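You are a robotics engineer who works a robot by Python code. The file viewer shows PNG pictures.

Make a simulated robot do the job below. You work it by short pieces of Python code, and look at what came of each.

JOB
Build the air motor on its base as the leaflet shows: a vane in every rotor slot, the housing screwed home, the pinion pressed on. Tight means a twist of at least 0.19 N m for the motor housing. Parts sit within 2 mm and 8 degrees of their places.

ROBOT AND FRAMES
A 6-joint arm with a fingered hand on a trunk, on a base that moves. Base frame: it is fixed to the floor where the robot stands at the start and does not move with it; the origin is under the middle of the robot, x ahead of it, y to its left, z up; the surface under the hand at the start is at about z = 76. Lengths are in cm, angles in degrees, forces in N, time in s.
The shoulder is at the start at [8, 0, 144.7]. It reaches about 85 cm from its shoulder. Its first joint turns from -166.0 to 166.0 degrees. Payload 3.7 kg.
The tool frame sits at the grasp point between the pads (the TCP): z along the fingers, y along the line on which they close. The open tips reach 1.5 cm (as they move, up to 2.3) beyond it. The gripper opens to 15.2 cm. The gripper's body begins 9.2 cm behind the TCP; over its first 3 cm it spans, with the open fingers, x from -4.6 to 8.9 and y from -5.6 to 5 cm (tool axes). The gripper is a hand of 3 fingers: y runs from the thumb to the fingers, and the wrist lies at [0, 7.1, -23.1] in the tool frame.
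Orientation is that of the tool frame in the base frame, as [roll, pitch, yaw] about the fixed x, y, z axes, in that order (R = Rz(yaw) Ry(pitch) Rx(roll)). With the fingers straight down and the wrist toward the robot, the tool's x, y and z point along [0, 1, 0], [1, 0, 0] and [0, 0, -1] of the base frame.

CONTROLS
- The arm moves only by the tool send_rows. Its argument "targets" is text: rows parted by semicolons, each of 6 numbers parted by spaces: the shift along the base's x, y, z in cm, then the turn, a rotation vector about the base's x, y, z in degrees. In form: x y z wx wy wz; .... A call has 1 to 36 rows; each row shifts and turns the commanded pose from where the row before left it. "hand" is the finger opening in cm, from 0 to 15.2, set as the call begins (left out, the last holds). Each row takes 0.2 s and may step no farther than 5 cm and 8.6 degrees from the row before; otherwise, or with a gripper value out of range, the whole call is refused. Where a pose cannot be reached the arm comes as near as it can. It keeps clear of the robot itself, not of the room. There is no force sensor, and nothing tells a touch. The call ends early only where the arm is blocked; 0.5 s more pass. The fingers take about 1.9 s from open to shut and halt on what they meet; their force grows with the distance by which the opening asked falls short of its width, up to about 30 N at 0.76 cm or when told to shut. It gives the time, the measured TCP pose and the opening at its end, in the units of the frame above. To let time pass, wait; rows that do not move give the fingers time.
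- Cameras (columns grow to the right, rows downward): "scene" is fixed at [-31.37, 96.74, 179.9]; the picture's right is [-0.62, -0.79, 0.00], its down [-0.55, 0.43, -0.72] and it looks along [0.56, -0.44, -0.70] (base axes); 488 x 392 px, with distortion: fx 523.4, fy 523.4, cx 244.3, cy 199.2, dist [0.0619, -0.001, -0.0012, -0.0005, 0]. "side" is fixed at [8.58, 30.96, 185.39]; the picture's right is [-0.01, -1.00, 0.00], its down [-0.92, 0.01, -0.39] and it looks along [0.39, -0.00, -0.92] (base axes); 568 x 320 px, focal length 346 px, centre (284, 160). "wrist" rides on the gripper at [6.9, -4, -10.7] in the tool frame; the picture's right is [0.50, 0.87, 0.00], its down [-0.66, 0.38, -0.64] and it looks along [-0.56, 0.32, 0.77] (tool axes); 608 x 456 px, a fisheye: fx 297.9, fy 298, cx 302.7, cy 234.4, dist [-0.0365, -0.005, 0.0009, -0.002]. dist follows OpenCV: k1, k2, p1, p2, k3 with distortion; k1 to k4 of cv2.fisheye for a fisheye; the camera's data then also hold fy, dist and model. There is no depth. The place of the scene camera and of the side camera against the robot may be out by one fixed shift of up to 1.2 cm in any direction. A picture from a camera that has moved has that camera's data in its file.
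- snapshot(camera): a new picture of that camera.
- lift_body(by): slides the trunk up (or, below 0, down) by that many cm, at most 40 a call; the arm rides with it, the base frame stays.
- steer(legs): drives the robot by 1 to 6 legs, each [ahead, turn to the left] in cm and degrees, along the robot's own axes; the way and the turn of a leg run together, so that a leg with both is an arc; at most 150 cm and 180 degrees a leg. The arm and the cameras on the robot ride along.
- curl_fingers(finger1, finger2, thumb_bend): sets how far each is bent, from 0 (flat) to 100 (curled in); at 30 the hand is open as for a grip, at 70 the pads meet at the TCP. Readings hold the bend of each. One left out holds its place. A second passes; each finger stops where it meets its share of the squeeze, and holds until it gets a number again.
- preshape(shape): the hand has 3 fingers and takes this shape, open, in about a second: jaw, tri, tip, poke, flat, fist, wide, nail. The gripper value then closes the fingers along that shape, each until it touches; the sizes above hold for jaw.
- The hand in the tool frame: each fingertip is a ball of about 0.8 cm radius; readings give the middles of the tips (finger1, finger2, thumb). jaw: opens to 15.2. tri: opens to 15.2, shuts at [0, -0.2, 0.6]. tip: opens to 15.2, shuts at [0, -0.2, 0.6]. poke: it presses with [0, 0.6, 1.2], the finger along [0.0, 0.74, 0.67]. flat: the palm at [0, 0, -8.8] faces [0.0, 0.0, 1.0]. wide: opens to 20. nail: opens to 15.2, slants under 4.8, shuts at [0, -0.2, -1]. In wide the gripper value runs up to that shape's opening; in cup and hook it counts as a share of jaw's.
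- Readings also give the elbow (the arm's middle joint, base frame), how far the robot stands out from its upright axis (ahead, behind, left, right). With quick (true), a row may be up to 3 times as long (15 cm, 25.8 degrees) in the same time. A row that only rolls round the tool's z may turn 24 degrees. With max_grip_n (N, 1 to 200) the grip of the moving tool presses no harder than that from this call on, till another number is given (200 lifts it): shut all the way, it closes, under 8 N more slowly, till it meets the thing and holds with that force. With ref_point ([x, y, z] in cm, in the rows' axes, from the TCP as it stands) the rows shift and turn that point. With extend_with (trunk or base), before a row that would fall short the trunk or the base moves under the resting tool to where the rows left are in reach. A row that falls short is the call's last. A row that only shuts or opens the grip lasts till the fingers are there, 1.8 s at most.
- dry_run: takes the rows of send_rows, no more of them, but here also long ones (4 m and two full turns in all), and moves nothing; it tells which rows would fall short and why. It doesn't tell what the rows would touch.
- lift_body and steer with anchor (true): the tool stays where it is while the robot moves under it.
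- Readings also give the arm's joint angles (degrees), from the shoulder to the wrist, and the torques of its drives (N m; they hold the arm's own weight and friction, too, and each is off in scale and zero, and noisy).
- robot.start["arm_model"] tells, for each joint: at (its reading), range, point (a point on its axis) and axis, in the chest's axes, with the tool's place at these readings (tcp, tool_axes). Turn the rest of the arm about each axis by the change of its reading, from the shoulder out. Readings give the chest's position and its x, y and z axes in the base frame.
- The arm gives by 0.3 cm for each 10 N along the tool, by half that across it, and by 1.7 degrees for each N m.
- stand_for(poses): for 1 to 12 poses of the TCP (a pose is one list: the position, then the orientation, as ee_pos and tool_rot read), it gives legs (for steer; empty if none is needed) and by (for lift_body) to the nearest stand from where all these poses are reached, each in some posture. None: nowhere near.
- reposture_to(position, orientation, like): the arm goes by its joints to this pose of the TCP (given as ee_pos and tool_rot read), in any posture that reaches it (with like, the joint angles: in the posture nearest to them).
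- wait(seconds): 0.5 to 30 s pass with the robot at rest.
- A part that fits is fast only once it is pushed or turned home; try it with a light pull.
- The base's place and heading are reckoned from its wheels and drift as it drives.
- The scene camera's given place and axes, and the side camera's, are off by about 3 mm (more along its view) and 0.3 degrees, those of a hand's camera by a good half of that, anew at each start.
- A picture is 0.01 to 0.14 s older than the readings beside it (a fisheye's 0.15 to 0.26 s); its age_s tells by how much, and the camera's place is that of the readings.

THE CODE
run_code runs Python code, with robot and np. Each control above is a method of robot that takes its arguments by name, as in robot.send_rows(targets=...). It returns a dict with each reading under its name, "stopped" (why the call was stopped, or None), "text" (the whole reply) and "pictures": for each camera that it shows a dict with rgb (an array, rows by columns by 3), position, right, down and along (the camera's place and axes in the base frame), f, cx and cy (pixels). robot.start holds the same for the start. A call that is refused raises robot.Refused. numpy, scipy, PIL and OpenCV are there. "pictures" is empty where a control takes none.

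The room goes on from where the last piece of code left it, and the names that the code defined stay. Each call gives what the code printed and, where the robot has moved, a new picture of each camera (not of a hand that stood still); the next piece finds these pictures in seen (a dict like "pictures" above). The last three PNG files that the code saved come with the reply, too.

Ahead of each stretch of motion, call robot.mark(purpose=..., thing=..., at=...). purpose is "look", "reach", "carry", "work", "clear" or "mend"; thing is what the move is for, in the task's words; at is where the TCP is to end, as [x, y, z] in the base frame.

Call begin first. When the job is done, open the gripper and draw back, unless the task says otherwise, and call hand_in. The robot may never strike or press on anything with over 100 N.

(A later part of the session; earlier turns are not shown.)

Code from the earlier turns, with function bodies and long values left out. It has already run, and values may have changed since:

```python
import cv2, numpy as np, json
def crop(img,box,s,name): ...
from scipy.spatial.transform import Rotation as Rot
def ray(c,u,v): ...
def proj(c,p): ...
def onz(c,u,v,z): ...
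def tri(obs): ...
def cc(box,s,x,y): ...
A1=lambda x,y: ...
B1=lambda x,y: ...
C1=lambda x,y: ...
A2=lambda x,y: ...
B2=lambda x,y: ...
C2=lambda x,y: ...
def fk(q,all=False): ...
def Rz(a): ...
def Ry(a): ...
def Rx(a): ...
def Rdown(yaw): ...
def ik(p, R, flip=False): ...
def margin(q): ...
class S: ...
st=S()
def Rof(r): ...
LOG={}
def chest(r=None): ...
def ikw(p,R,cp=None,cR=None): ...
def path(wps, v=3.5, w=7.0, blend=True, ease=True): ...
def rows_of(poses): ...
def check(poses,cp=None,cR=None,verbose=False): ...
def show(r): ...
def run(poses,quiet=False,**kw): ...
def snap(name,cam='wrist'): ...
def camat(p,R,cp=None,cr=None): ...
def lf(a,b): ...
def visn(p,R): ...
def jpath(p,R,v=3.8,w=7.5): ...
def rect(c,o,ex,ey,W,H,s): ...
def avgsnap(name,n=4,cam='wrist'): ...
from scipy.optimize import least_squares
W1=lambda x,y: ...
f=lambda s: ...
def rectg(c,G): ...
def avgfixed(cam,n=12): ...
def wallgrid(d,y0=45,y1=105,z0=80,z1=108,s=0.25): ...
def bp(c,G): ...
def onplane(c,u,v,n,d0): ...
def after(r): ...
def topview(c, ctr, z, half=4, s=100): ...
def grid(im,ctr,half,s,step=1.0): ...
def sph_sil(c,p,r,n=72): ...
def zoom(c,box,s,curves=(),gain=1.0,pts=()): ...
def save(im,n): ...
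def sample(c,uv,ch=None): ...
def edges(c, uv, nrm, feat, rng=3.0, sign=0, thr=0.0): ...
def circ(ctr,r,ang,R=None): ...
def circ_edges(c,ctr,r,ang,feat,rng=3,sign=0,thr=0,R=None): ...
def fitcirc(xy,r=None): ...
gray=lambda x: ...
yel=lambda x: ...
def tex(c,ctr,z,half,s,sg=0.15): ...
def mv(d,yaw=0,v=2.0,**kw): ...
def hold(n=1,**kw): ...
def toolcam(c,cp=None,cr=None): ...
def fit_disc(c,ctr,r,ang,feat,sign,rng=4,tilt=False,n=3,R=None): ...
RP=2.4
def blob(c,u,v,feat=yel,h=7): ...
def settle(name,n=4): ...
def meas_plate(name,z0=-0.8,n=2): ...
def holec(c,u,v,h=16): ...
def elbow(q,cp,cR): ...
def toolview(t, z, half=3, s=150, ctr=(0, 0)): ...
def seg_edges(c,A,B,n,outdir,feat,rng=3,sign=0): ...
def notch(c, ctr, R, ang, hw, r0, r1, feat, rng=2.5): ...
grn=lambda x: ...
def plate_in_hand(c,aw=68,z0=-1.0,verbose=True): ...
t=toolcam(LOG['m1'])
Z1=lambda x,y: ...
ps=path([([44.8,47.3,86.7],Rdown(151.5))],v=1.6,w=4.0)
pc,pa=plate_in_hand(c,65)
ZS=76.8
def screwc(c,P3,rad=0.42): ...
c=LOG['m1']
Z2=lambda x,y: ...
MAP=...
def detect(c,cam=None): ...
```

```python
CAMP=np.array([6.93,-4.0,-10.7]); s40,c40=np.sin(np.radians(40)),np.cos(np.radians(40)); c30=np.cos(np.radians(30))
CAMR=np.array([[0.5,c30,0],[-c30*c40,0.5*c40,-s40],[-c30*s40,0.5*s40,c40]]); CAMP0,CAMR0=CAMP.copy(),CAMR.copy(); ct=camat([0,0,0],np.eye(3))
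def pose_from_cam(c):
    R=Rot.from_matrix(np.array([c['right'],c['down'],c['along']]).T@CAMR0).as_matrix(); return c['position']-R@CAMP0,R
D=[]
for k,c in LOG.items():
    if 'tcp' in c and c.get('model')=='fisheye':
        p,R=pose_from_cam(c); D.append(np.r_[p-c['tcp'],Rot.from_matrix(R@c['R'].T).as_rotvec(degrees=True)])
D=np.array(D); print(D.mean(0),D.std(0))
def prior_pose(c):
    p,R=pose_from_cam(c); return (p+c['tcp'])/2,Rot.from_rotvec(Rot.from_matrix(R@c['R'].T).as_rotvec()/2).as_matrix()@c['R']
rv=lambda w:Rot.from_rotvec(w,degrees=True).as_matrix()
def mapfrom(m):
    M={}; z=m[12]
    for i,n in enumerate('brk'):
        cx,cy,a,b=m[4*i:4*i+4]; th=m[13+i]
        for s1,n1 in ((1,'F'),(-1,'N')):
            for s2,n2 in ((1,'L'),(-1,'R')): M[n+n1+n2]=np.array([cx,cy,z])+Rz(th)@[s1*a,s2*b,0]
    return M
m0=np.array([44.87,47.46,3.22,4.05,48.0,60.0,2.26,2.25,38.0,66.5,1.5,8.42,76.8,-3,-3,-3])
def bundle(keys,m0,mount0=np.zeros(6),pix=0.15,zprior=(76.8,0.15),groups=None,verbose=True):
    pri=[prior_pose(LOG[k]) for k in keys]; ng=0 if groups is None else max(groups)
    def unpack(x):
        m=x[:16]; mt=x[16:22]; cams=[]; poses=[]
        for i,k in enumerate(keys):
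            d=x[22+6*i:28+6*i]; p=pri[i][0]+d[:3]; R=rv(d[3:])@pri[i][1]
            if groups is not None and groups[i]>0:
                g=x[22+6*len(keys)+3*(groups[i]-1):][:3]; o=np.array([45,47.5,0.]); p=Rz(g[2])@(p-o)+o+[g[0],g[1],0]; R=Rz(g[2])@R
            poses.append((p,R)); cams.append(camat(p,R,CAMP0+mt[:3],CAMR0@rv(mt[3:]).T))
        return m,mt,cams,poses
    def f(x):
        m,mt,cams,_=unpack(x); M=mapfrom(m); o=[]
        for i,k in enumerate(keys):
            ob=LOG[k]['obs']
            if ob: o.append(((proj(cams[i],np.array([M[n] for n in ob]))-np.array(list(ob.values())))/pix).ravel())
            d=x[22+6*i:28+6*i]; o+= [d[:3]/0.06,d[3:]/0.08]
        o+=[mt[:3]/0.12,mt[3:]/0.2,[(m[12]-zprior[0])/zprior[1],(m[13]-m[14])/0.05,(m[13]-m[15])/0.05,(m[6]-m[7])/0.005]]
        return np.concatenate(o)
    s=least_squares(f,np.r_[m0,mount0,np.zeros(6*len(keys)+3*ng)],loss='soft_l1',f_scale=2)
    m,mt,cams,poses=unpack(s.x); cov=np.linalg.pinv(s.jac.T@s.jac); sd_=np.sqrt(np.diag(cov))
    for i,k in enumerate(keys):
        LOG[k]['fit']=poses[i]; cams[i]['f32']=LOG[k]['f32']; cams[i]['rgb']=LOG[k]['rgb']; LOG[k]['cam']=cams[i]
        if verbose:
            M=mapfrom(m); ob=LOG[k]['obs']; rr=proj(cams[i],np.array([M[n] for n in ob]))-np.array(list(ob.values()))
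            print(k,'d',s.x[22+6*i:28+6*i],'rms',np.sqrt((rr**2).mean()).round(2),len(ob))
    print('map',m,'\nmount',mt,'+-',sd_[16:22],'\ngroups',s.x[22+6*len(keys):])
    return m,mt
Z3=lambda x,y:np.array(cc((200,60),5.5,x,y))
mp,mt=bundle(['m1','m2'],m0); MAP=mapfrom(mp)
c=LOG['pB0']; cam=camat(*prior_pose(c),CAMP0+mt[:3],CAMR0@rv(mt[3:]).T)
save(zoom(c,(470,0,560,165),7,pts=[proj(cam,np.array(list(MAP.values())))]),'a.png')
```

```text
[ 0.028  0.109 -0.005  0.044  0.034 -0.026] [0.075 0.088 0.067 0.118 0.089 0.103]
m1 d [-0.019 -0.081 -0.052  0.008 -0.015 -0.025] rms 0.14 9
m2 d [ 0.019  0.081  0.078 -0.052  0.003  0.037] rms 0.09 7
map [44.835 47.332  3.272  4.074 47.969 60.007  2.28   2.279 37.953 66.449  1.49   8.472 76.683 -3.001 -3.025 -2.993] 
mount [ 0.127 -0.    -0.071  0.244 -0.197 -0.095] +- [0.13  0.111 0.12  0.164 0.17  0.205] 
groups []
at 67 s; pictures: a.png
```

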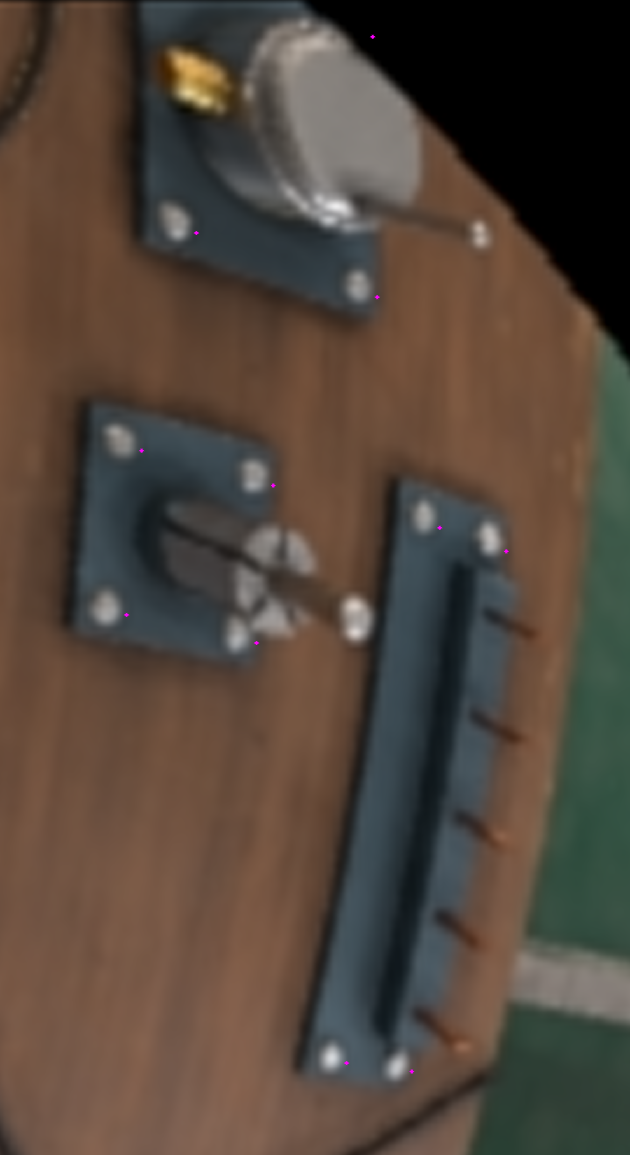

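```python
CAMP0=np.array([6.86,-3.97,-10.7]); CAMP=CAMP0.copy(); ct=camat([0,0,0],np.eye(3))
def cen(c,u,v,h=3.6):
    s=4
    for it in range(3):
        t=np.arange(-h,h+.01,1/s); G=np.stack(np.meshgrid(u+t,v+t),-1); a=sample(c,G)[...,0]; d=np.linalg.norm(G-[u,v],axis=-1)
        lo=np.percentile(a[d<h],15); hi=np.percentile(a[d<h],85); w=np.clip((a-lo-0.25*(hi-lo))/(0.3*(hi-lo)),0,1)*(d<h)
        u,v=(G*w[...,None]).sum((0,1))/w.sum()
    return np.array([u,v])
Z4=lambda x,y:cc((470,0),7,x,y)
LOG['pB0']['obs']={k:cen(LOG['pB0'],*Z4(*v),h=3.2) for k,v in {'bFL':(176,222),'bNL':(357,286),'rFR':(120,440),'rNR':(254,474),'rFL':(106,607),'kFR':(423,516),'kNR':(489,538),'kFL':(331,1056),'kNL':(397,1066)}.items()}
mp,mt=bundle(['m1','m2','pB0'],mp); MAP=mapfrom(mp)
c1,c2=LOG['m1']['cam'],LOG['m2']['cam']; c0=LOG['pB0']['cam']
print('thick top',tri([(c1,*Z1(1001,643)),(c0,*Z4(480,234))]))
print('rotor tip',tri([(c1,*Z2(535,1048)),(c0,*Z4(356,618))]))
ax=np.array([mp[0],mp[1],0]); RF=Rz(mp[13])
def F(x,y,z): return ax+RF@[x,y,0]+[0,0,z]
for z in (85.2,85.4,85.6): print(z,RF.T@(onz(c1,*Z1(1001,643),z)-ax),RF.T@(onz(c1,*Z1(428,345),z)-ax))
A=np.arange(0,361,4)
cur=lambda c:[proj(c,circ(F(0,0,80.5),2.4,A)),proj(c,circ(F(0,0,79.3),2.9,A)),proj(c,circ(F(0,2.15,80.5),0.27,A)),proj(c,circ(F(0,-2.2,80.5),0.17,A)),proj(c,circ(F(0,0,76.55),2.9,A))]
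save(zoom(c1,(265,5,365,95),11,cur(c1),1.2),'a.png'); save(zoom(c2,(245,90,360,195),10,cur(c2),1.2),'b.png')
```

```text
m1 d [ 0.038 -0.134 -0.029 -0.001 -0.06   0.004] rms 0.14 9
m2 d [-0.005  0.117  0.039 -0.064  0.008  0.094] rms 0.1 7
pB0 d [-0.033  0.006  0.023 -0.018  0.06  -0.102] rms 0.12 9
map [45.04  47.433  3.301  4.109 48.221 60.231  2.307  2.307 38.107 66.751  1.503  8.58  76.553 -3.027 -3.052 -3.01 ] 
mount [ 0.06   0.06  -0.139  0.061 -0.214 -0.027] +- [0.101 0.105 0.128 0.096 0.112 0.163] 
groups []
thick top (array([45.162, 49.646, 85.266]), [array([-0.36, -0.09]), array([0.04, 0.13])])
rotor tip (array([48.107, 60.26 , 84.171]), [array([-0.38, -0.11]), array([0.1 , 0.18])])
85.2 [ 0.002  2.25  85.2  ] [-0.057 -2.109 85.2  ]
85.4 [-0.01   2.213 85.4  ] [-0.069 -2.098 85.4  ]
85.6 [-0.022  2.177 85.6  ] [-0.08  -2.087 85.6  ]
at 67 s; pictures: a.png, b.png
```

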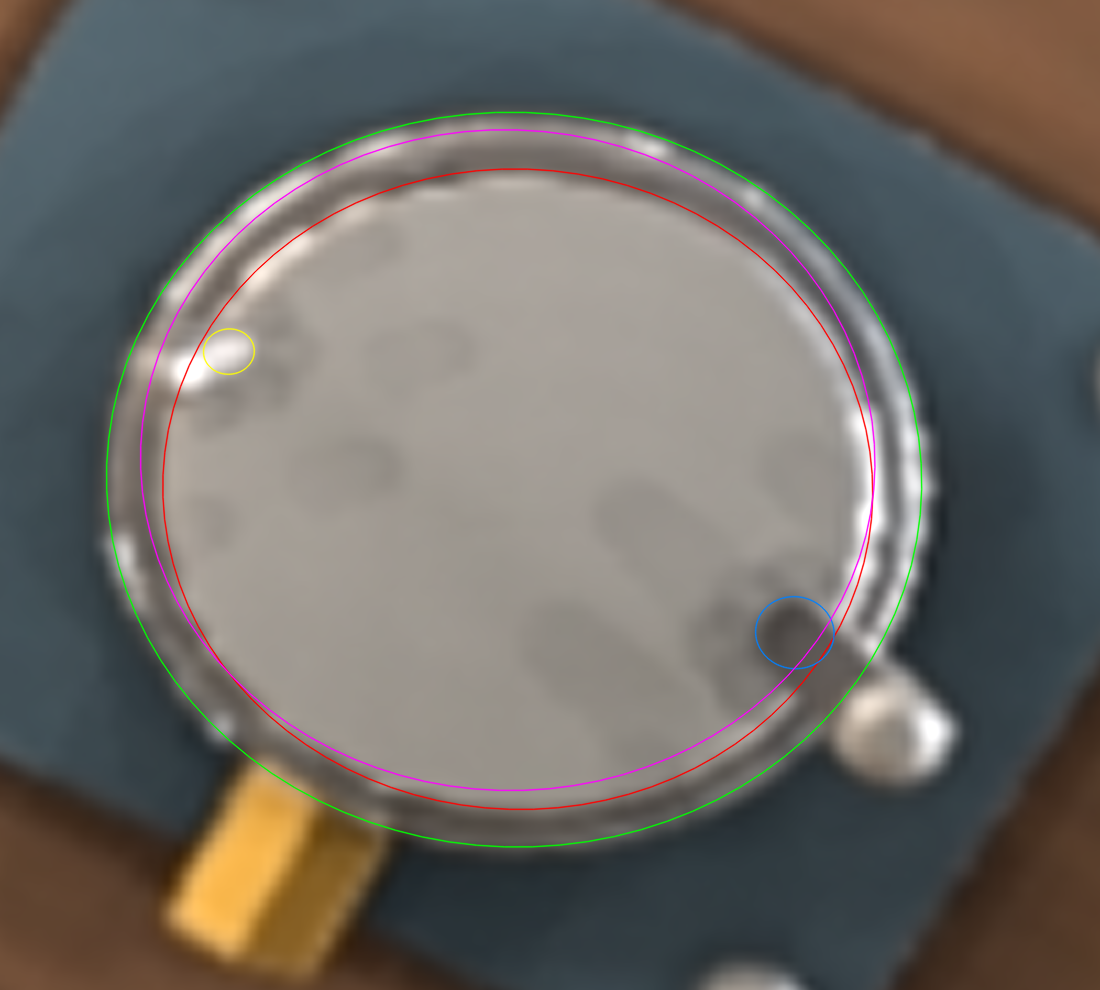

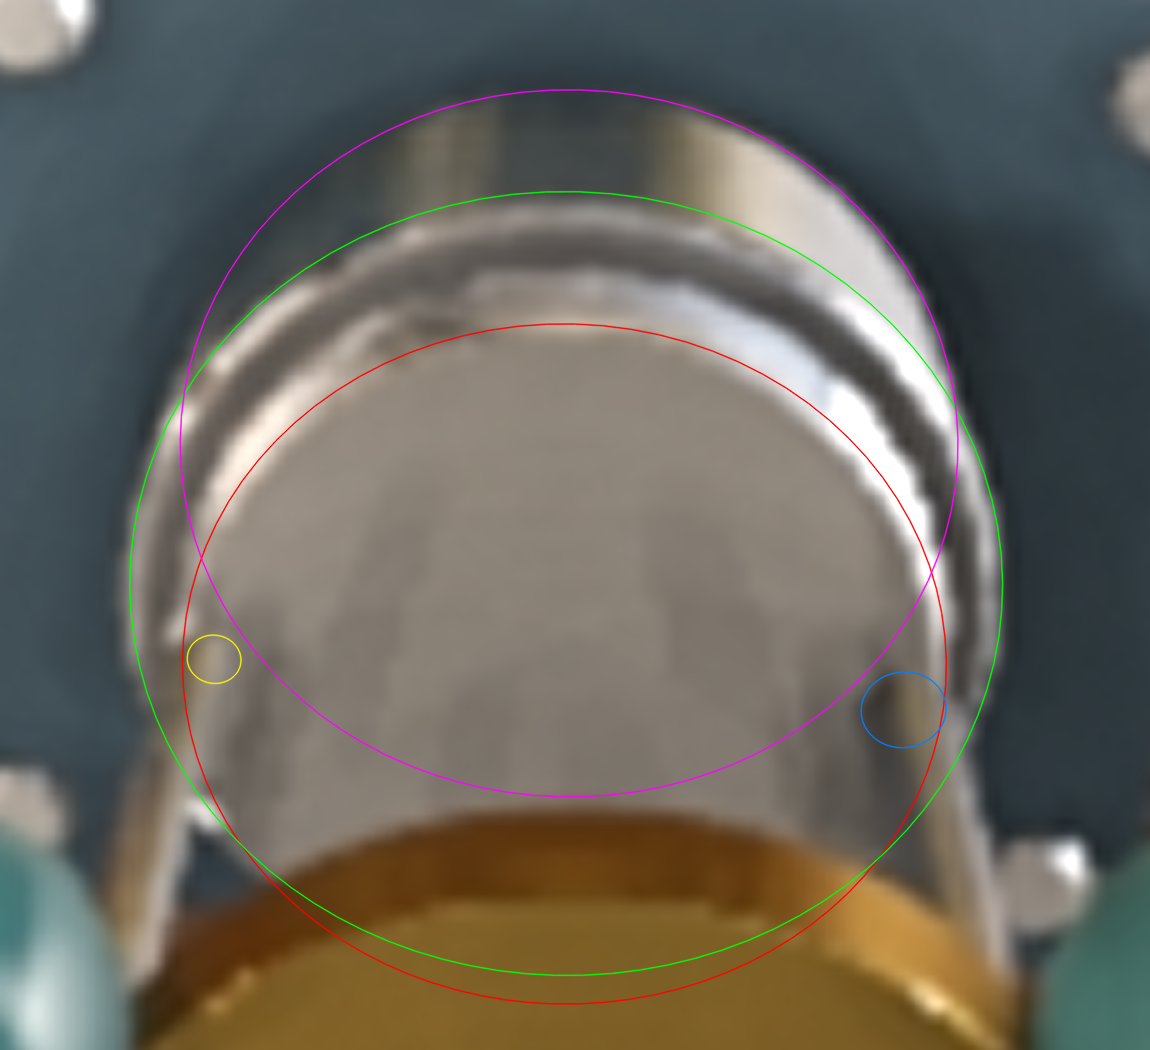

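```python
def tool2world(cam,P,vec=False):
    Rc=np.array([cam['right'],cam['down'],cam['along']])
    if vec: return np.array(P)@CAMR0.T@Rc
    return cam['position']+((np.array(P)-CAMP0)@CAMR0.T)@Rc
def onray(P,z): return CAMP0+(np.array(P)-CAMP0)*(z-CAMP0[2])/(P[2]-CAMP0[2])
for k in ('pB22','m1','m2'): pc,pa=plate_in_hand(LOG[k],65)
for z in (-0.8,-0.9,-1.0):
    Pt=onray(pc,z); Pw=tool2world(c2,Pt); print(z,Pt,'off',RF.T@(Pw-ax))
dn=tool2world(c2,Rz(pa)@[1,0,0],True); print('notch dir',np.degrees(np.arctan2(dn[1],dn[0])),'pin dir',90+mp[13], 'axis',tool2world(c2,[0,0,1],True))
print(LOG['m2']['fit'][0],st.p)
```

```text
plate [ 0.034 -0.047 -0.914] 0.0118 tilt [-0.006 -0.007 -0.843] [ 0.202 -1.164] hole [ 0.026 -0.029  0.507] wide [ 0.308 -0.324  1.808] narrow [ 0.216 -0.253  1.975] angle 64.65
plate [-0.04  -0.033 -0.759] 0.0077 tilt [-0.05  -0.027 -0.745] [-0.079 -0.164] hole [-0.032 -0.002  0.508] wide [ 0.322 -0.257  1.853] narrow [ 0.183 -0.299  1.991] angle 64.66
plate [-0.084  0.007 -0.717] 0.0072 tilt [-0.076 -0.009 -0.742] [-0.156  0.585] hole [-0.082  0.02   0.505] wide [ 0.325 -0.219  1.832] narrow [ 0.211 -0.231  2.015] angle 65.58
-0.8 [-0.026 -0.026 -0.8  ] off [-0.11   0.103 87.613]
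-0.9 [ 0.044 -0.066 -0.9  ] off [-0.19   0.097 87.713]
-1.0 [ 0.114 -0.106 -1.   ] off [-0.271  0.091 87.812]
notch dir 86.1159323162279 pin dir 86.97340176396052 axis [ 0.004 -0.004 -1.   ]
[44.924 47.518 86.653] [44.8 47.3 86.7]
at 67 s; pictures: none, as the robot has not moved
```

```python
MT=mt.copy()
def locate(name,verbose=True,pix=0.12,wrot=0.1):
    c=LOG[name]; p0,R0=prior_pose(c); p0=p0+OFF[0]; 
    mk=lambda x:camat(p0+x[:3],rv(x[3:])@Rz(OFF[1])@R0,CAMP0+MT[:3],CAMR0@rv(MT[3:]).T)
    ob=detect(c,mk(np.zeros(6))); c['obs']=ob
    Pm=np.array([MAP[n] for n in ob]); U=np.array(list(ob.values()))
    f=lambda x:np.r_[((proj(mk(x),Pm)-U)/pix).ravel(),x[:3]/0.15,x[3:]/wrot]
    s=least_squares(f,np.zeros(6),loss='soft_l1',f_scale=2); cam=mk(s.x); cam['f32']=c['f32']; cam['rgb']=c['rgb']
    c['cam']=cam; c['fit']=(p0+s.x[:3],rv(s.x[3:])@Rz(OFF[1])@R0)
    if verbose: print(name,'n',len(ob),'rms',np.sqrt(((proj(cam,Pm)-U)**2).mean()).round(2),'d',s.x,'fit',c['fit'][0],'fit-cmd',c['fit'][0]-c['pc'],'sd',np.sqrt(np.diag(np.linalg.inv(s.jac.T@s.jac)))[:3])
    return cam
OFF=[np.zeros(3),0.0]
def plate_off(name,z=-0.85,aw=65):
    cam=locate(name); pc,pa=plate_in_hand(LOG[name],aw); Pw=tool2world(cam,onray(pc,z)); dn=tool2world(cam,Rz(pa)@[1,0,0],True)
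    off=Pw-ax; da=np.degrees(np.arctan2(dn[1],dn[0]))-90-mp[13]; print('  world off',off,'angle off',round(da,2)); return off,da
off,da=plate_off('m2')
p0=st.p.copy(); R1=Rz(0.3)@st.R
r=run([(p0+[-off[0]*.7,-off[1]*.7,-0.5],R1),(p0+[-off[0],-off[1],-1.0],R1),(p0+[-off[0],-off[1],-1.25],R1)])
c=settle('m3',6); off,da=plate_off('m3')
save(zoom(c,(225,100,385,280),7,gain=1.3),'a.png')
```

```text
m2 n 7 rms 0.09 d [-0.006  0.126  0.051 -0.11   0.008  0.093] fit [44.923 47.526 86.665] fit-cmd [ 0.123  0.226 -0.035] sd [0.017 0.011 0.019]
plate [-0.084  0.007 -0.717] 0.0072 tilt [-0.076 -0.009 -0.742] [-0.156  0.585] hole [-0.082  0.02   0.505] wide [ 0.325 -0.219  1.832] narrow [ 0.211 -0.231  2.015] angle 65.58
  world off [-0.146  0.117 87.675] angle off -0.86
t 67.8 stopped None pos [45.18, 47.33, 85.49] rot [-180.0, 0.0, 151.6] w 4.68 bend [63.0, 62.0, 49.0]
  tips [[2.6, 1.39, -1.01], [-2.71, 1.57, -1.0], [0.03, -3.25, -1.09]] q [63.4, -4.7, 0.0, 92.3, -34.6, -108.6, -61.9] tq [0.24, 5.14, -0.29, 4.67, -0.9, -0.22, -0.03] chest [18.91, 43.83, 147.49] [19.26, 43.65, 68.3]
  err [0.234 0.147 0.04 ] [-0.   0.  -0.2]
m3 n 7 rms 0.14 d [-0.122 -0.014  0.075 -0.112 -0.089  0.02 ] fit [45.1   47.323 85.549] fit-cmd [0.154 0.14  0.099] sd [0.016 0.011 0.021]
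plate [-0.026 -0.016 -0.835] 0.0068 tilt [-0.026 -0.022 -0.84 ] [-0.126  0.204] hole [-0.021 -0.006  0.508] wide [ 0.339 -0.235  1.819] narrow [ 0.219 -0.257  2.033] angle 65.44
  world off [ 0.063 -0.076 86.559] angle off -0.75
at 68 s; pictures: scene, wrist, side, a.png
```

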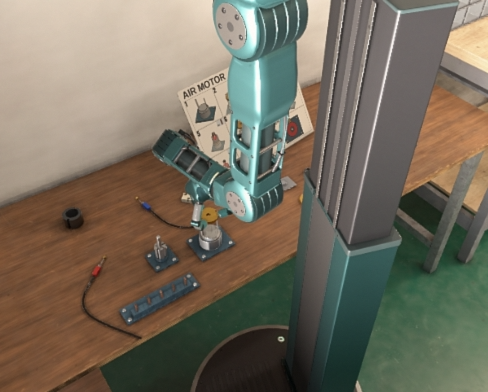

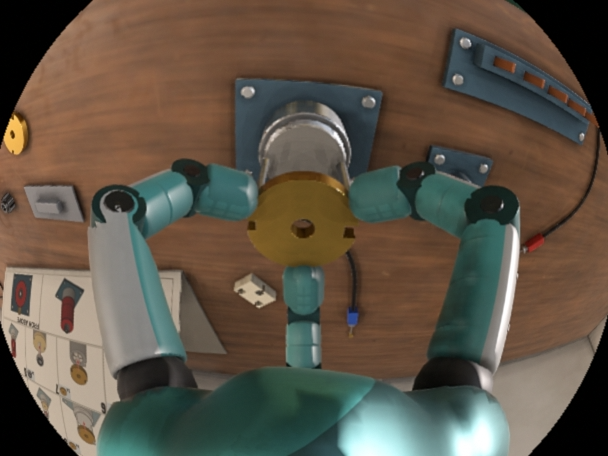

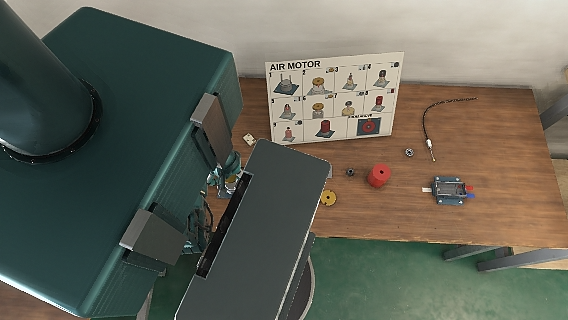

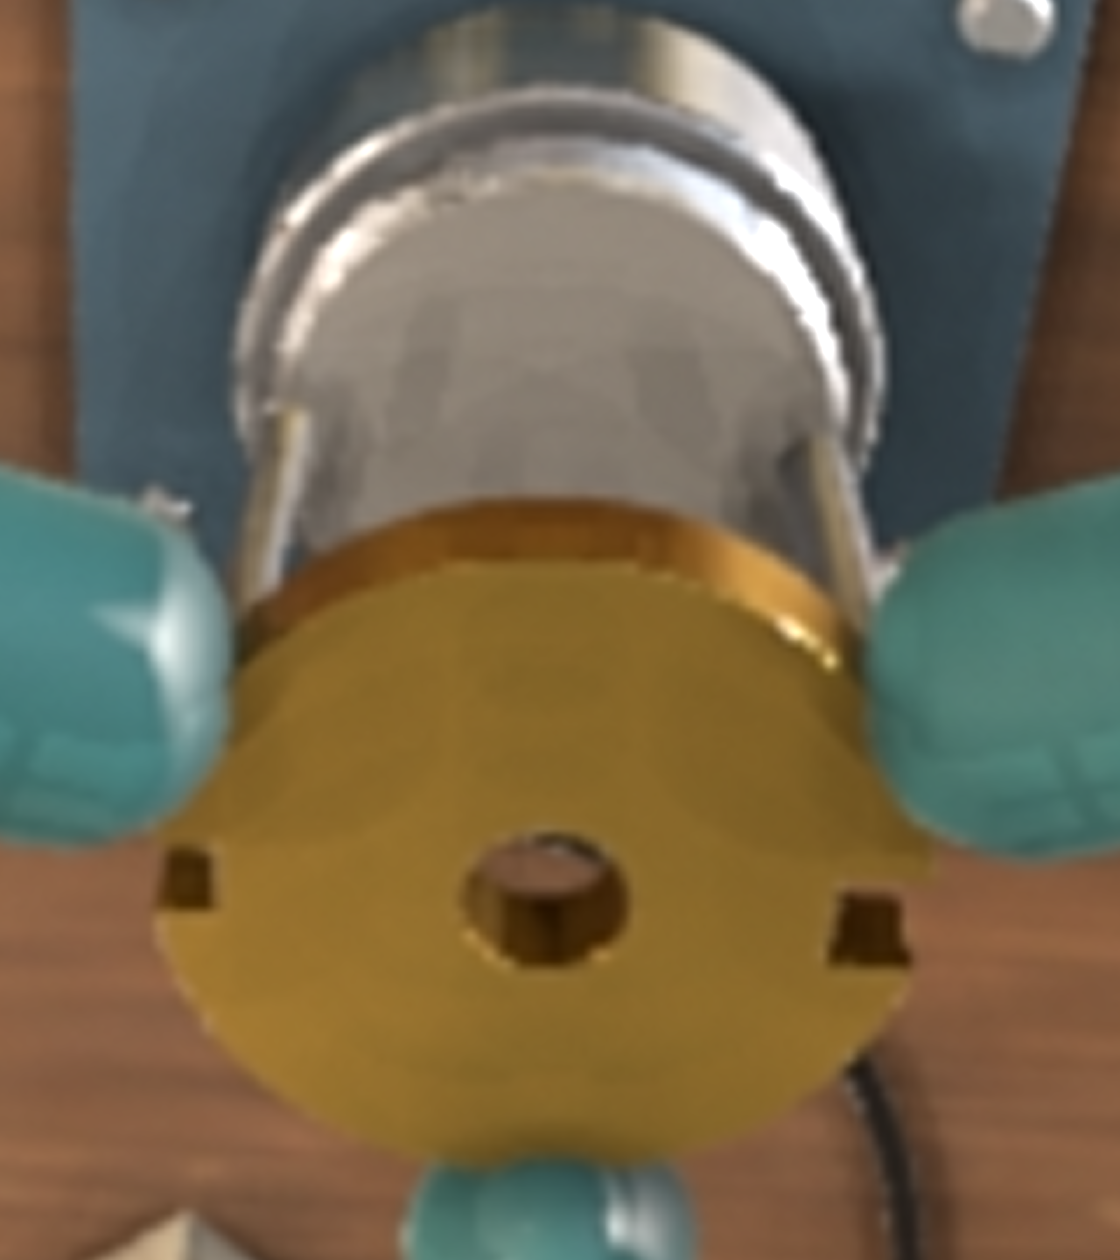

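```python
p0=st.p.copy(); R1=Rz(0.3)@st.R; d=np.array([-0.05,0.06,0])
r=run([(p0+d+[0,0,-0.15],R1),(p0+d+[0,0,-0.4],R1),(p0+d+[0,0,-0.7],R1),(p0+d+[0,0,-1.0],R1),(p0+d+[0,0,-1.25],R1)])
c=settle('m4',6); show(st.r); off,da=plate_off('m4')
save(zoom(c,(225,100,385,280),7,gain=1.3),'a.png')
```

```text
t 69.8 stopped None pos [44.91, 47.25, 84.21] rot [-179.9, 0.0, 152.0] w 4.17 bend [66.0, 66.0, 50.0]
  tips [[2.35, 1.47, -1.12], [-2.35, 1.36, -1.16], [-0.02, -2.91, -1.11]] q [63.2, -4.6, 0.0, 89.4, -34.3, -106.1, -60.6] tq [0.69, 5.1, -0.52, 5.13, -0.88, -0.5, -0.15] chest [18.96, 43.82, 147.48] [19.26, 43.65, 68.3]
  err [0.014 0.007 0.01 ] [-0.088  0.047 -0.1  ]
t 70.3 stopped None pos [44.94, 47.21, 84.22] rot [-179.9, 0.0, 152.0] w 3.58 bend [68.0, 68.0, 52.0]
  tips [[2.0, 1.17, -1.22], [-2.12, 1.18, -1.24], [0.03, -2.64, -1.14]] q [63.3, -4.6, 0.0, 89.4, -34.3, -106.1, -60.6] tq [-0.12, 6.39, -0.28, 5.46, -0.66, -0.13, -0.03] chest [18.92, 43.81, 147.49] [19.26, 43.65, 68.3]
m4 n 7 rms 0.14 d [ 0.012  0.05   0.042 -0.005 -0.063  0.09 ] fit [44.972 47.325 84.254] fit-cmd [0.076 0.082 0.054] sd [0.014 0.01  0.018]
plate [-0.178  0.059 -0.975] 0.0395 tilt [  8.558  -2.301 -10.398] [35.074 26.359] hole [-0.147  0.061  0.497] wide [ 0.253 -0.237  1.969] narrow [ 0.355 -0.152  2.05 ] angle 66.47
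  world off [ 0.221 -0.076 85.265] angle off -1.27
at 70 s; pictures: scene, wrist, side, a.png
```

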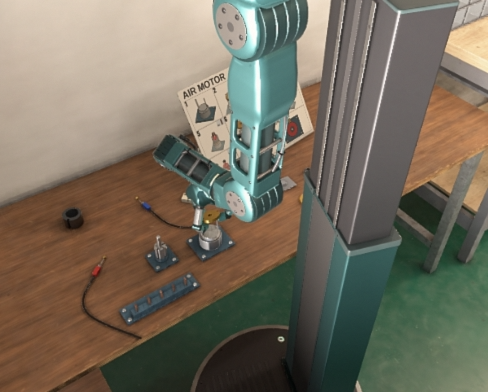

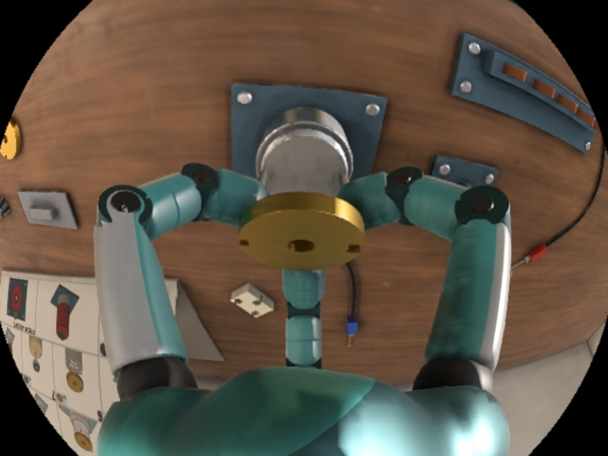

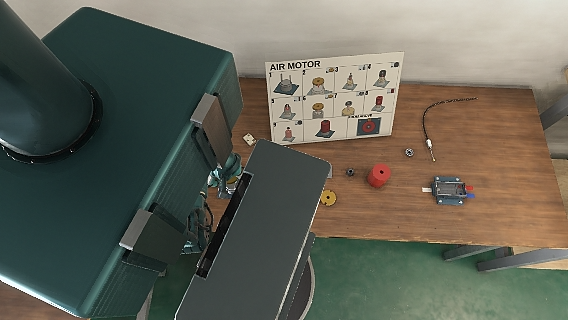

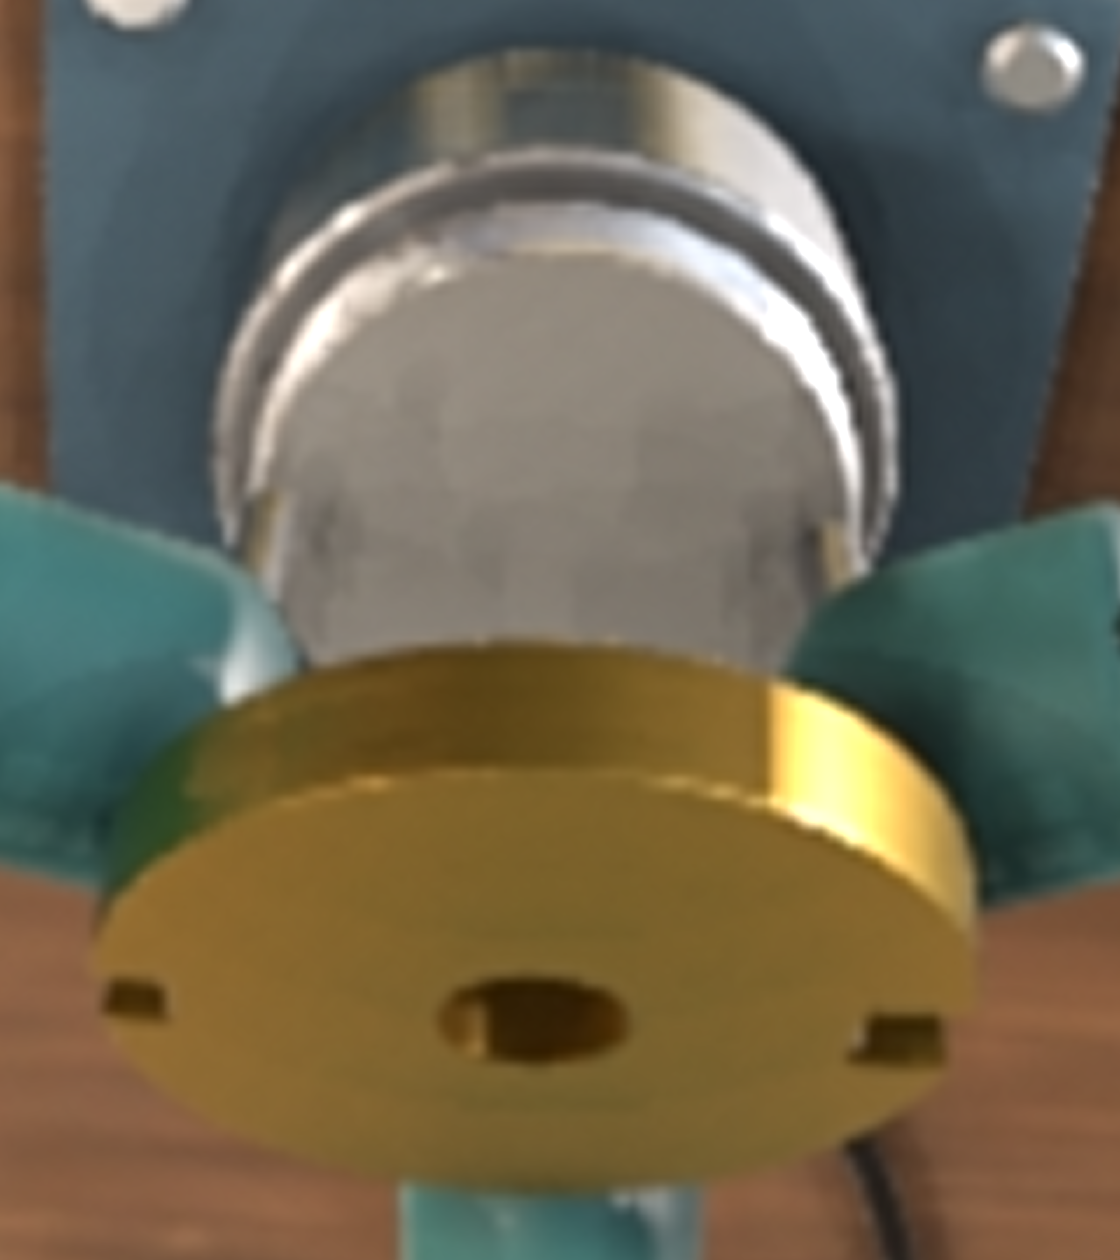

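```python
robot.mark(purpose='mend',thing='first end plate',at=list(np.round(st.p,1)))
r=hold(1,hand=3.55)
c=settle('m5',6); show(st.r); cam=locate('m5')
save(zoom(c,(200,130,410,300),6,gain=1.3),'a.png')
s_=avgfixed('scene',6); save(zoom(s_,(175,185,245,265),12),'b.png')
```

```text
t 71.0 stopped None pos [44.96, 47.23, 84.25] rot [-180.0, 0.1, 152.0] w 3.39 bend [66.0, 66.0, 52.0]
  tips [[2.16, 1.24, -1.14], [-2.22, 1.32, -1.01], [0.06, -2.65, -1.03]] q [63.2, -4.6, 0.0, 89.5, -34.2, -106.2, -60.5] tq [-0.11, 7.26, -0.29, 4.97, -0.9, -0.18, -0.03] chest [18.9, 43.82, 147.49] [19.26, 43.65, 68.3]
  err [ 0.064 -0.013  0.05 ] [-0.047 -0.088 -0.1  ]
t 71.6 stopped None pos [44.99, 47.23, 84.18] rot [-179.9, 0.1, 152.0] w 3.52 bend [65.0, 66.0, 52.0]
  tips [[2.33, 1.32, -0.94], [-2.33, 1.24, -1.02], [0.01, -2.71, -1.06]] q [63.2, -4.6, 0.0, 89.3, -34.3, -106.0, -60.4] tq [0.08, 6.04, -0.24, 4.97, -0.85, -0.28, -0.08] chest [18.91, 43.82, 147.49] [19.26, 43.65, 68.3]
m5 n 6 rms 0.15 d [-0.018  0.057  0.04  -0.063 -0.098  0.124] fit [44.985 47.356 84.21 ] fit-cmd [0.089 0.113 0.01 ] sd [0.016 0.014 0.021]
at 72 s; pictures: scene, wrist, side, a.png, b.png
```

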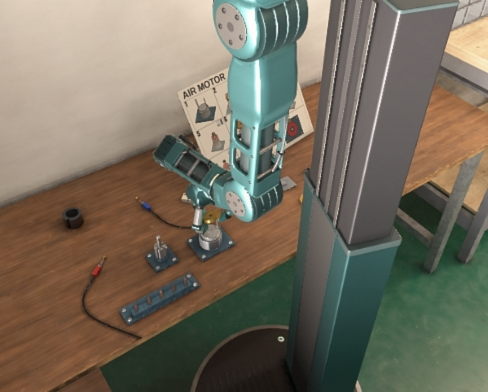

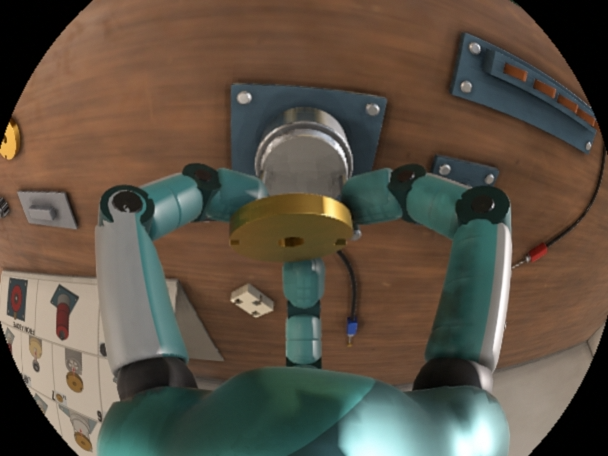

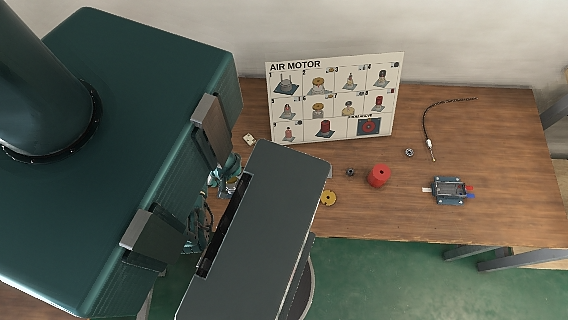

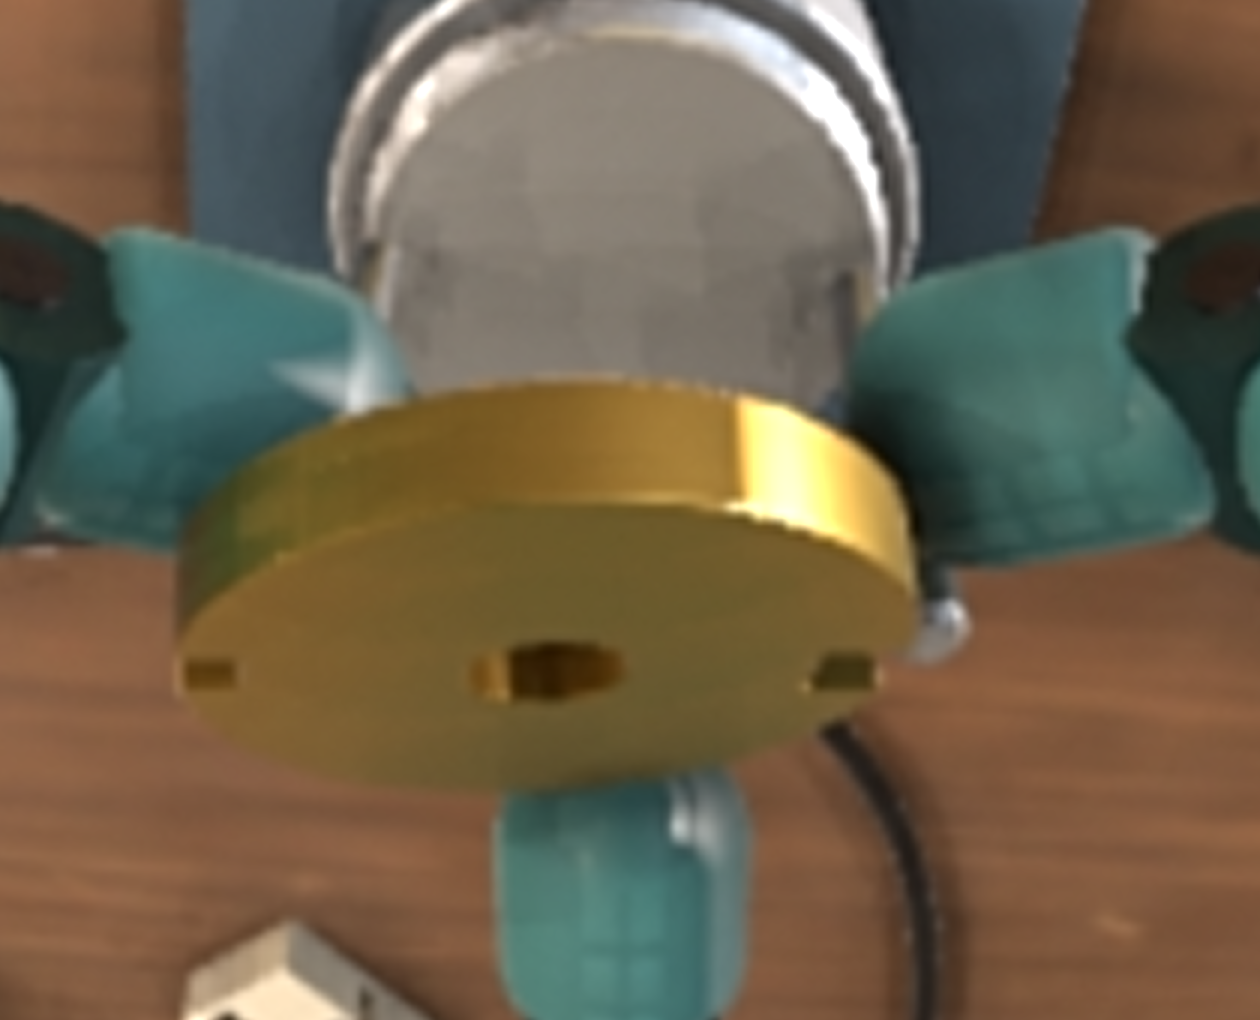

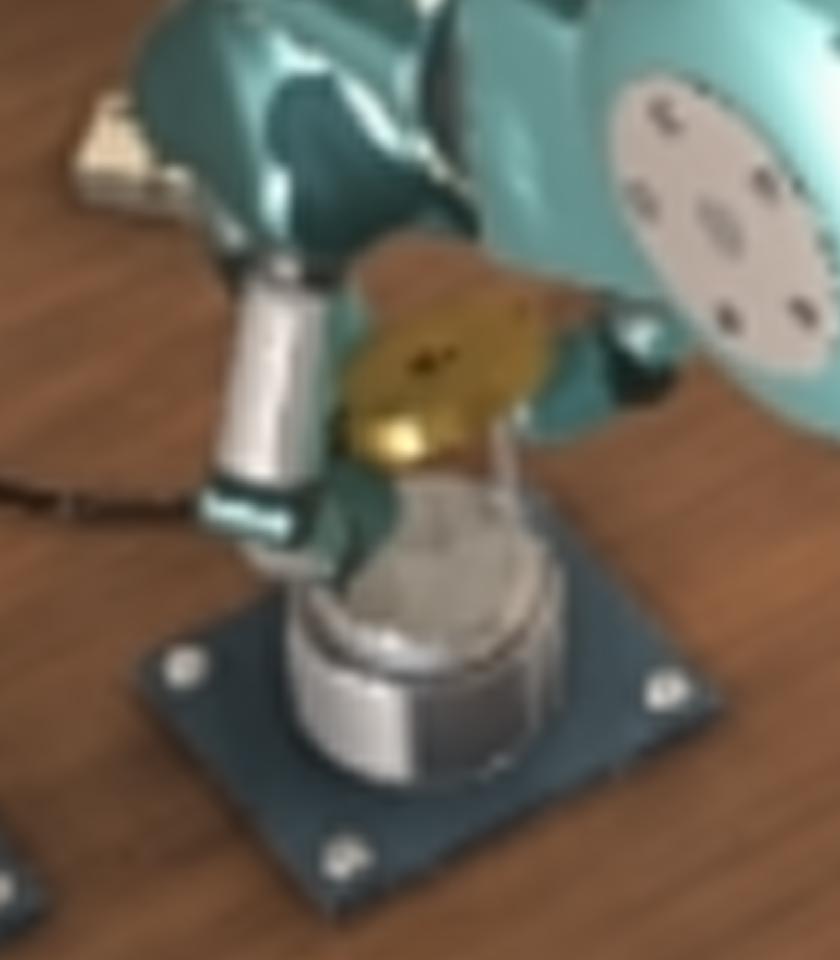

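```python
c=avgsnap('m5',10); cam=locate('m5'); t=toolcam(c)
Z5=lambda x,y:cc((200,130),6,x,y)
pts=np.array([Z5(*p) for p in [(183,680),(215,600),(300,545),(420,512),(560,502),(700,505),(800,530),(880,570),(918,625),(890,680),(830,725),(720,768),(600,787),(470,790),(330,772),(240,735)]])
d=ray(t,pts[:,0],pts[:,1])
def fpl(p):
    nn=rv([p[3],p[4],0])[:,2]; X=t['position']+d*(((p[:3]-t['position'])@nn)/(d@nn))[:,None]; return np.linalg.norm(X-p[:3],axis=1)-RP
s=least_squares(fpl,[0,-0.5,-2,10,20]); print(s.x,np.abs(s.fun).max()); Pc=s.x[:3]; Rp=rv([s.x[3],s.x[4],0])
print('world',tool2world(cam,Pc)-ax,tool2world(cam,-Rp[:,2],True))
for n,p in (('wide',(845,672)),('narrow',(208,675))):
    X=onplane(t,*Z5(*p),Rp[:,2],Rp[:,2]@Pc); print(n,X,np.degrees(np.arctan2(*(Rp.T@(X-Pc))[1::-1])),tool2world(cam,X)-ax)
for tp in c['tips']:
    q=Rp.T@(tp-Pc); print('tip in plate frame r,z',np.hypot(q[0],q[1]),q[2], 'world',tool2world(cam,tp)-ax)
c1=LOG['m1']['cam']; c0=LOG['pB0']['cam']
P_,e=tri([(c1,*Z1(1001,643)),(c0,*Z4(480,234)),(cam,*Z5(930,627))]); print('pin top',RF.T@(P_-ax),e)
save(zoom(cam,(335,215,375,255),24,[proj(cam,circ(P_,0.27,A)),proj(cam,sph_sil(cam,P_,0.27))],1.3),'a.png')
save(zoom(c1,(328,52,362,86),28,[proj(c1,circ(P_,0.27,A))],1.2),'b.png')
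save(zoom(c1,(268,20,302,54),28,[proj(c1,circ(F(0,-2.2,P_[2]),0.17,A)),proj(c1,circ(F(0,-2.2,80.4),0.17,A))],1.0),'c.png')
```

```text
m5 n 6 rms 0.15 d [-0.018  0.058  0.04  -0.065 -0.096  0.124] fit [44.986 47.357 84.21 ] fit-cmd [0.09  0.113 0.01 ] sd [0.016 0.014 0.021]
[-0.074 -0.496 -1.917 16.08  20.795] 0.03617749367130596
world [-0.228 -0.484 86.288] [0.431 0.081 0.899]
wide [ 0.746  1.327 -1.686] 67.27864584788031 [-0.102  1.511 86.047]
narrow [-1.031 -2.504 -2.15 ] -114.10856729234622 [-0.319 -2.704 86.533]
tip in plate frame r,z 2.9208434910418464 1.2260459463475917 world [-1.502  2.239 85.288]
tip in plate frame r,z 2.9494035087648065 -0.4565723003679995 world [ 2.583 -0.004 85.406]
tip in plate frame r,z 1.9204985474442662 1.3973990525329325 world [-1.329 -2.407 85.436]
pin top [ 0.006  2.223 85.271] [array([-0.27, -0.  ]), array([0.06, 0.17]), array([-0.31, -0.05])]
at 72 s; pictures: a.png, b.png, c.png
```

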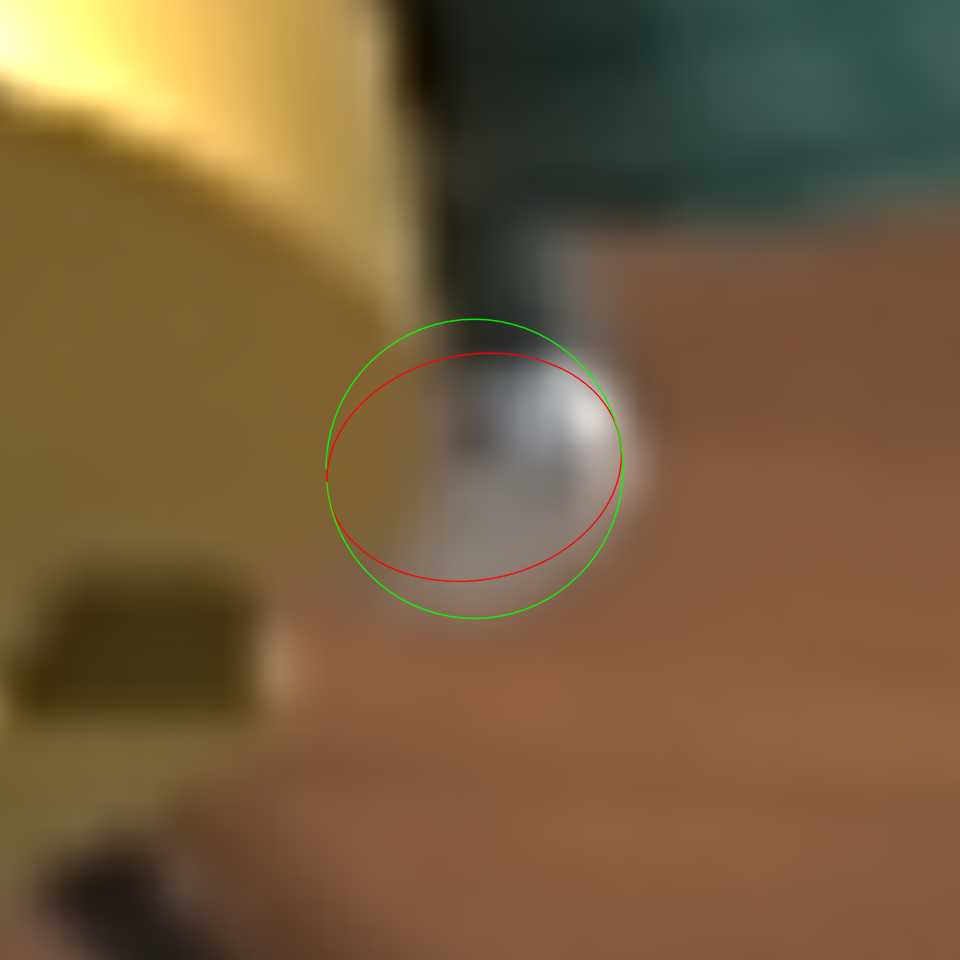

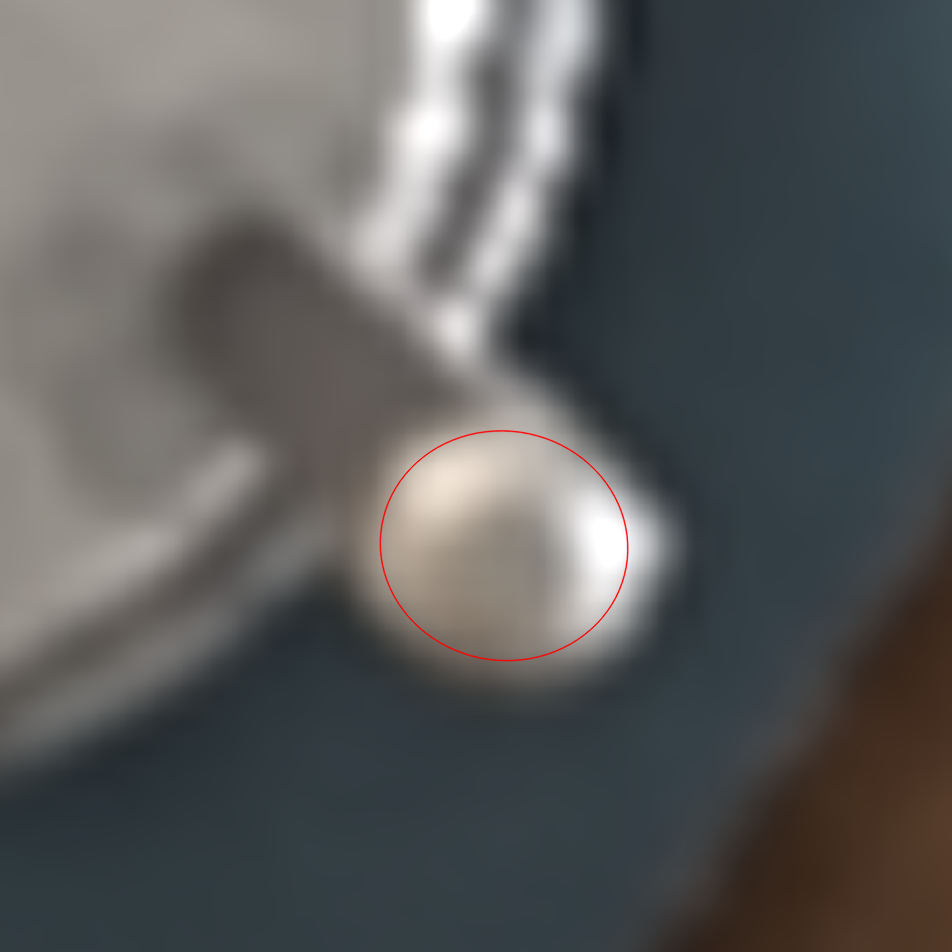

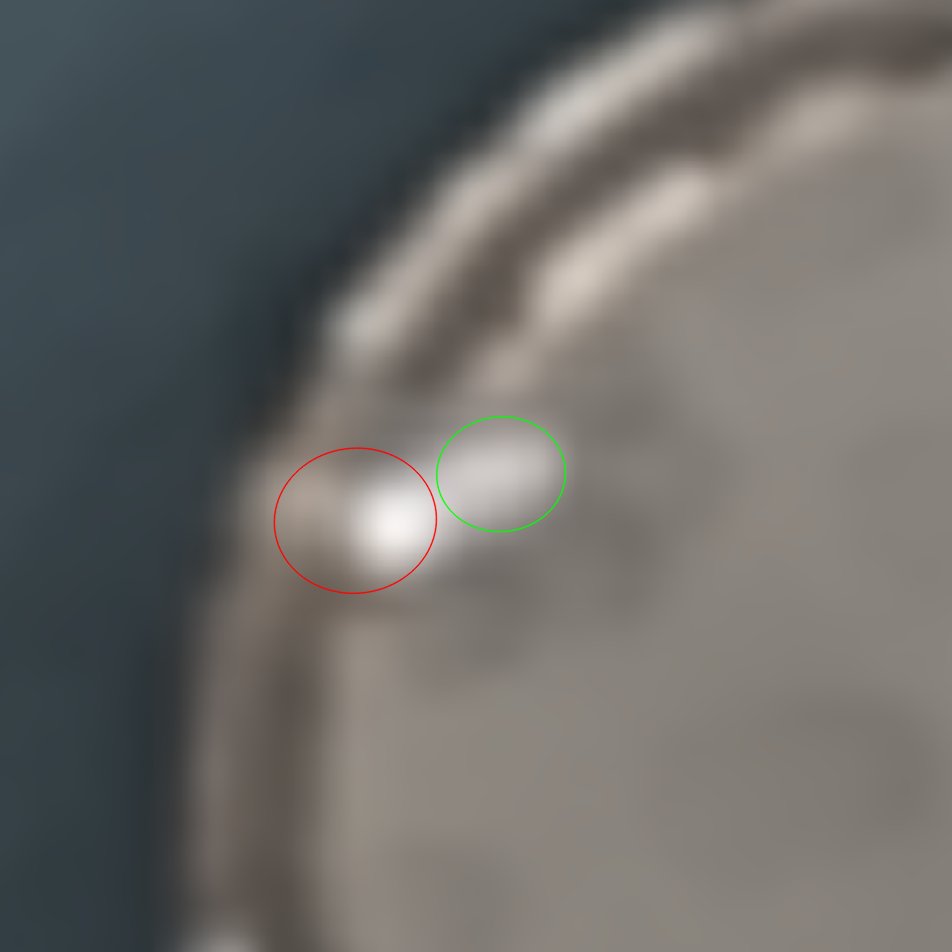

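```python
robot.mark(purpose='mend',thing='first end plate',at=[44,36.5,76.2])
p0=st.p.copy()
r=run([(p0+[0,0,z],st.R) for z in (0.15,0.45,0.85,1.3,1.7)])
c=settle('m6',2); show(st.r)
```

```text
t 73.2 stopped None pos [44.94, 47.23, 85.8] rot [-180.0, 0.1, 152.0] w 3.51 bend [66.0, 66.0, 52.0]
  tips [[2.11, 1.27, -0.99], [-2.33, 1.24, -1.02], [0.02, -2.52, -1.08]] q [63.1, -5.1, 0.0, 93.5, -34.9, -109.1, -62.6] tq [-0.47, 4.79, -0.4, 4.82, -0.72, -0.42, -0.11] chest [18.92, 43.82, 147.49] [19.26, 43.65, 68.3]
  err [ 0.044 -0.013 -0.1  ] [-0.047 -0.088 -0.1  ]
t 73.8 stopped None pos [44.92, 47.24, 85.79] rot [-179.9, 0.0, 152.0] w 3.51 bend [66.0, 66.0, 52.0]
  tips [[2.11, 1.27, -0.99], [-2.33, 1.24, -1.02], [0.02, -2.52, -1.08]] q [63.1, -5.1, 0.0, 93.5, -34.9, -109.1, -62.6] tq [0.09, 5.44, -0.33, 4.7, -0.71, -0.32, -0.1] chest [18.93, 43.82, 147.49] [19.26, 43.65, 68.3]
at 74 s; pictures: scene, wrist, side
```

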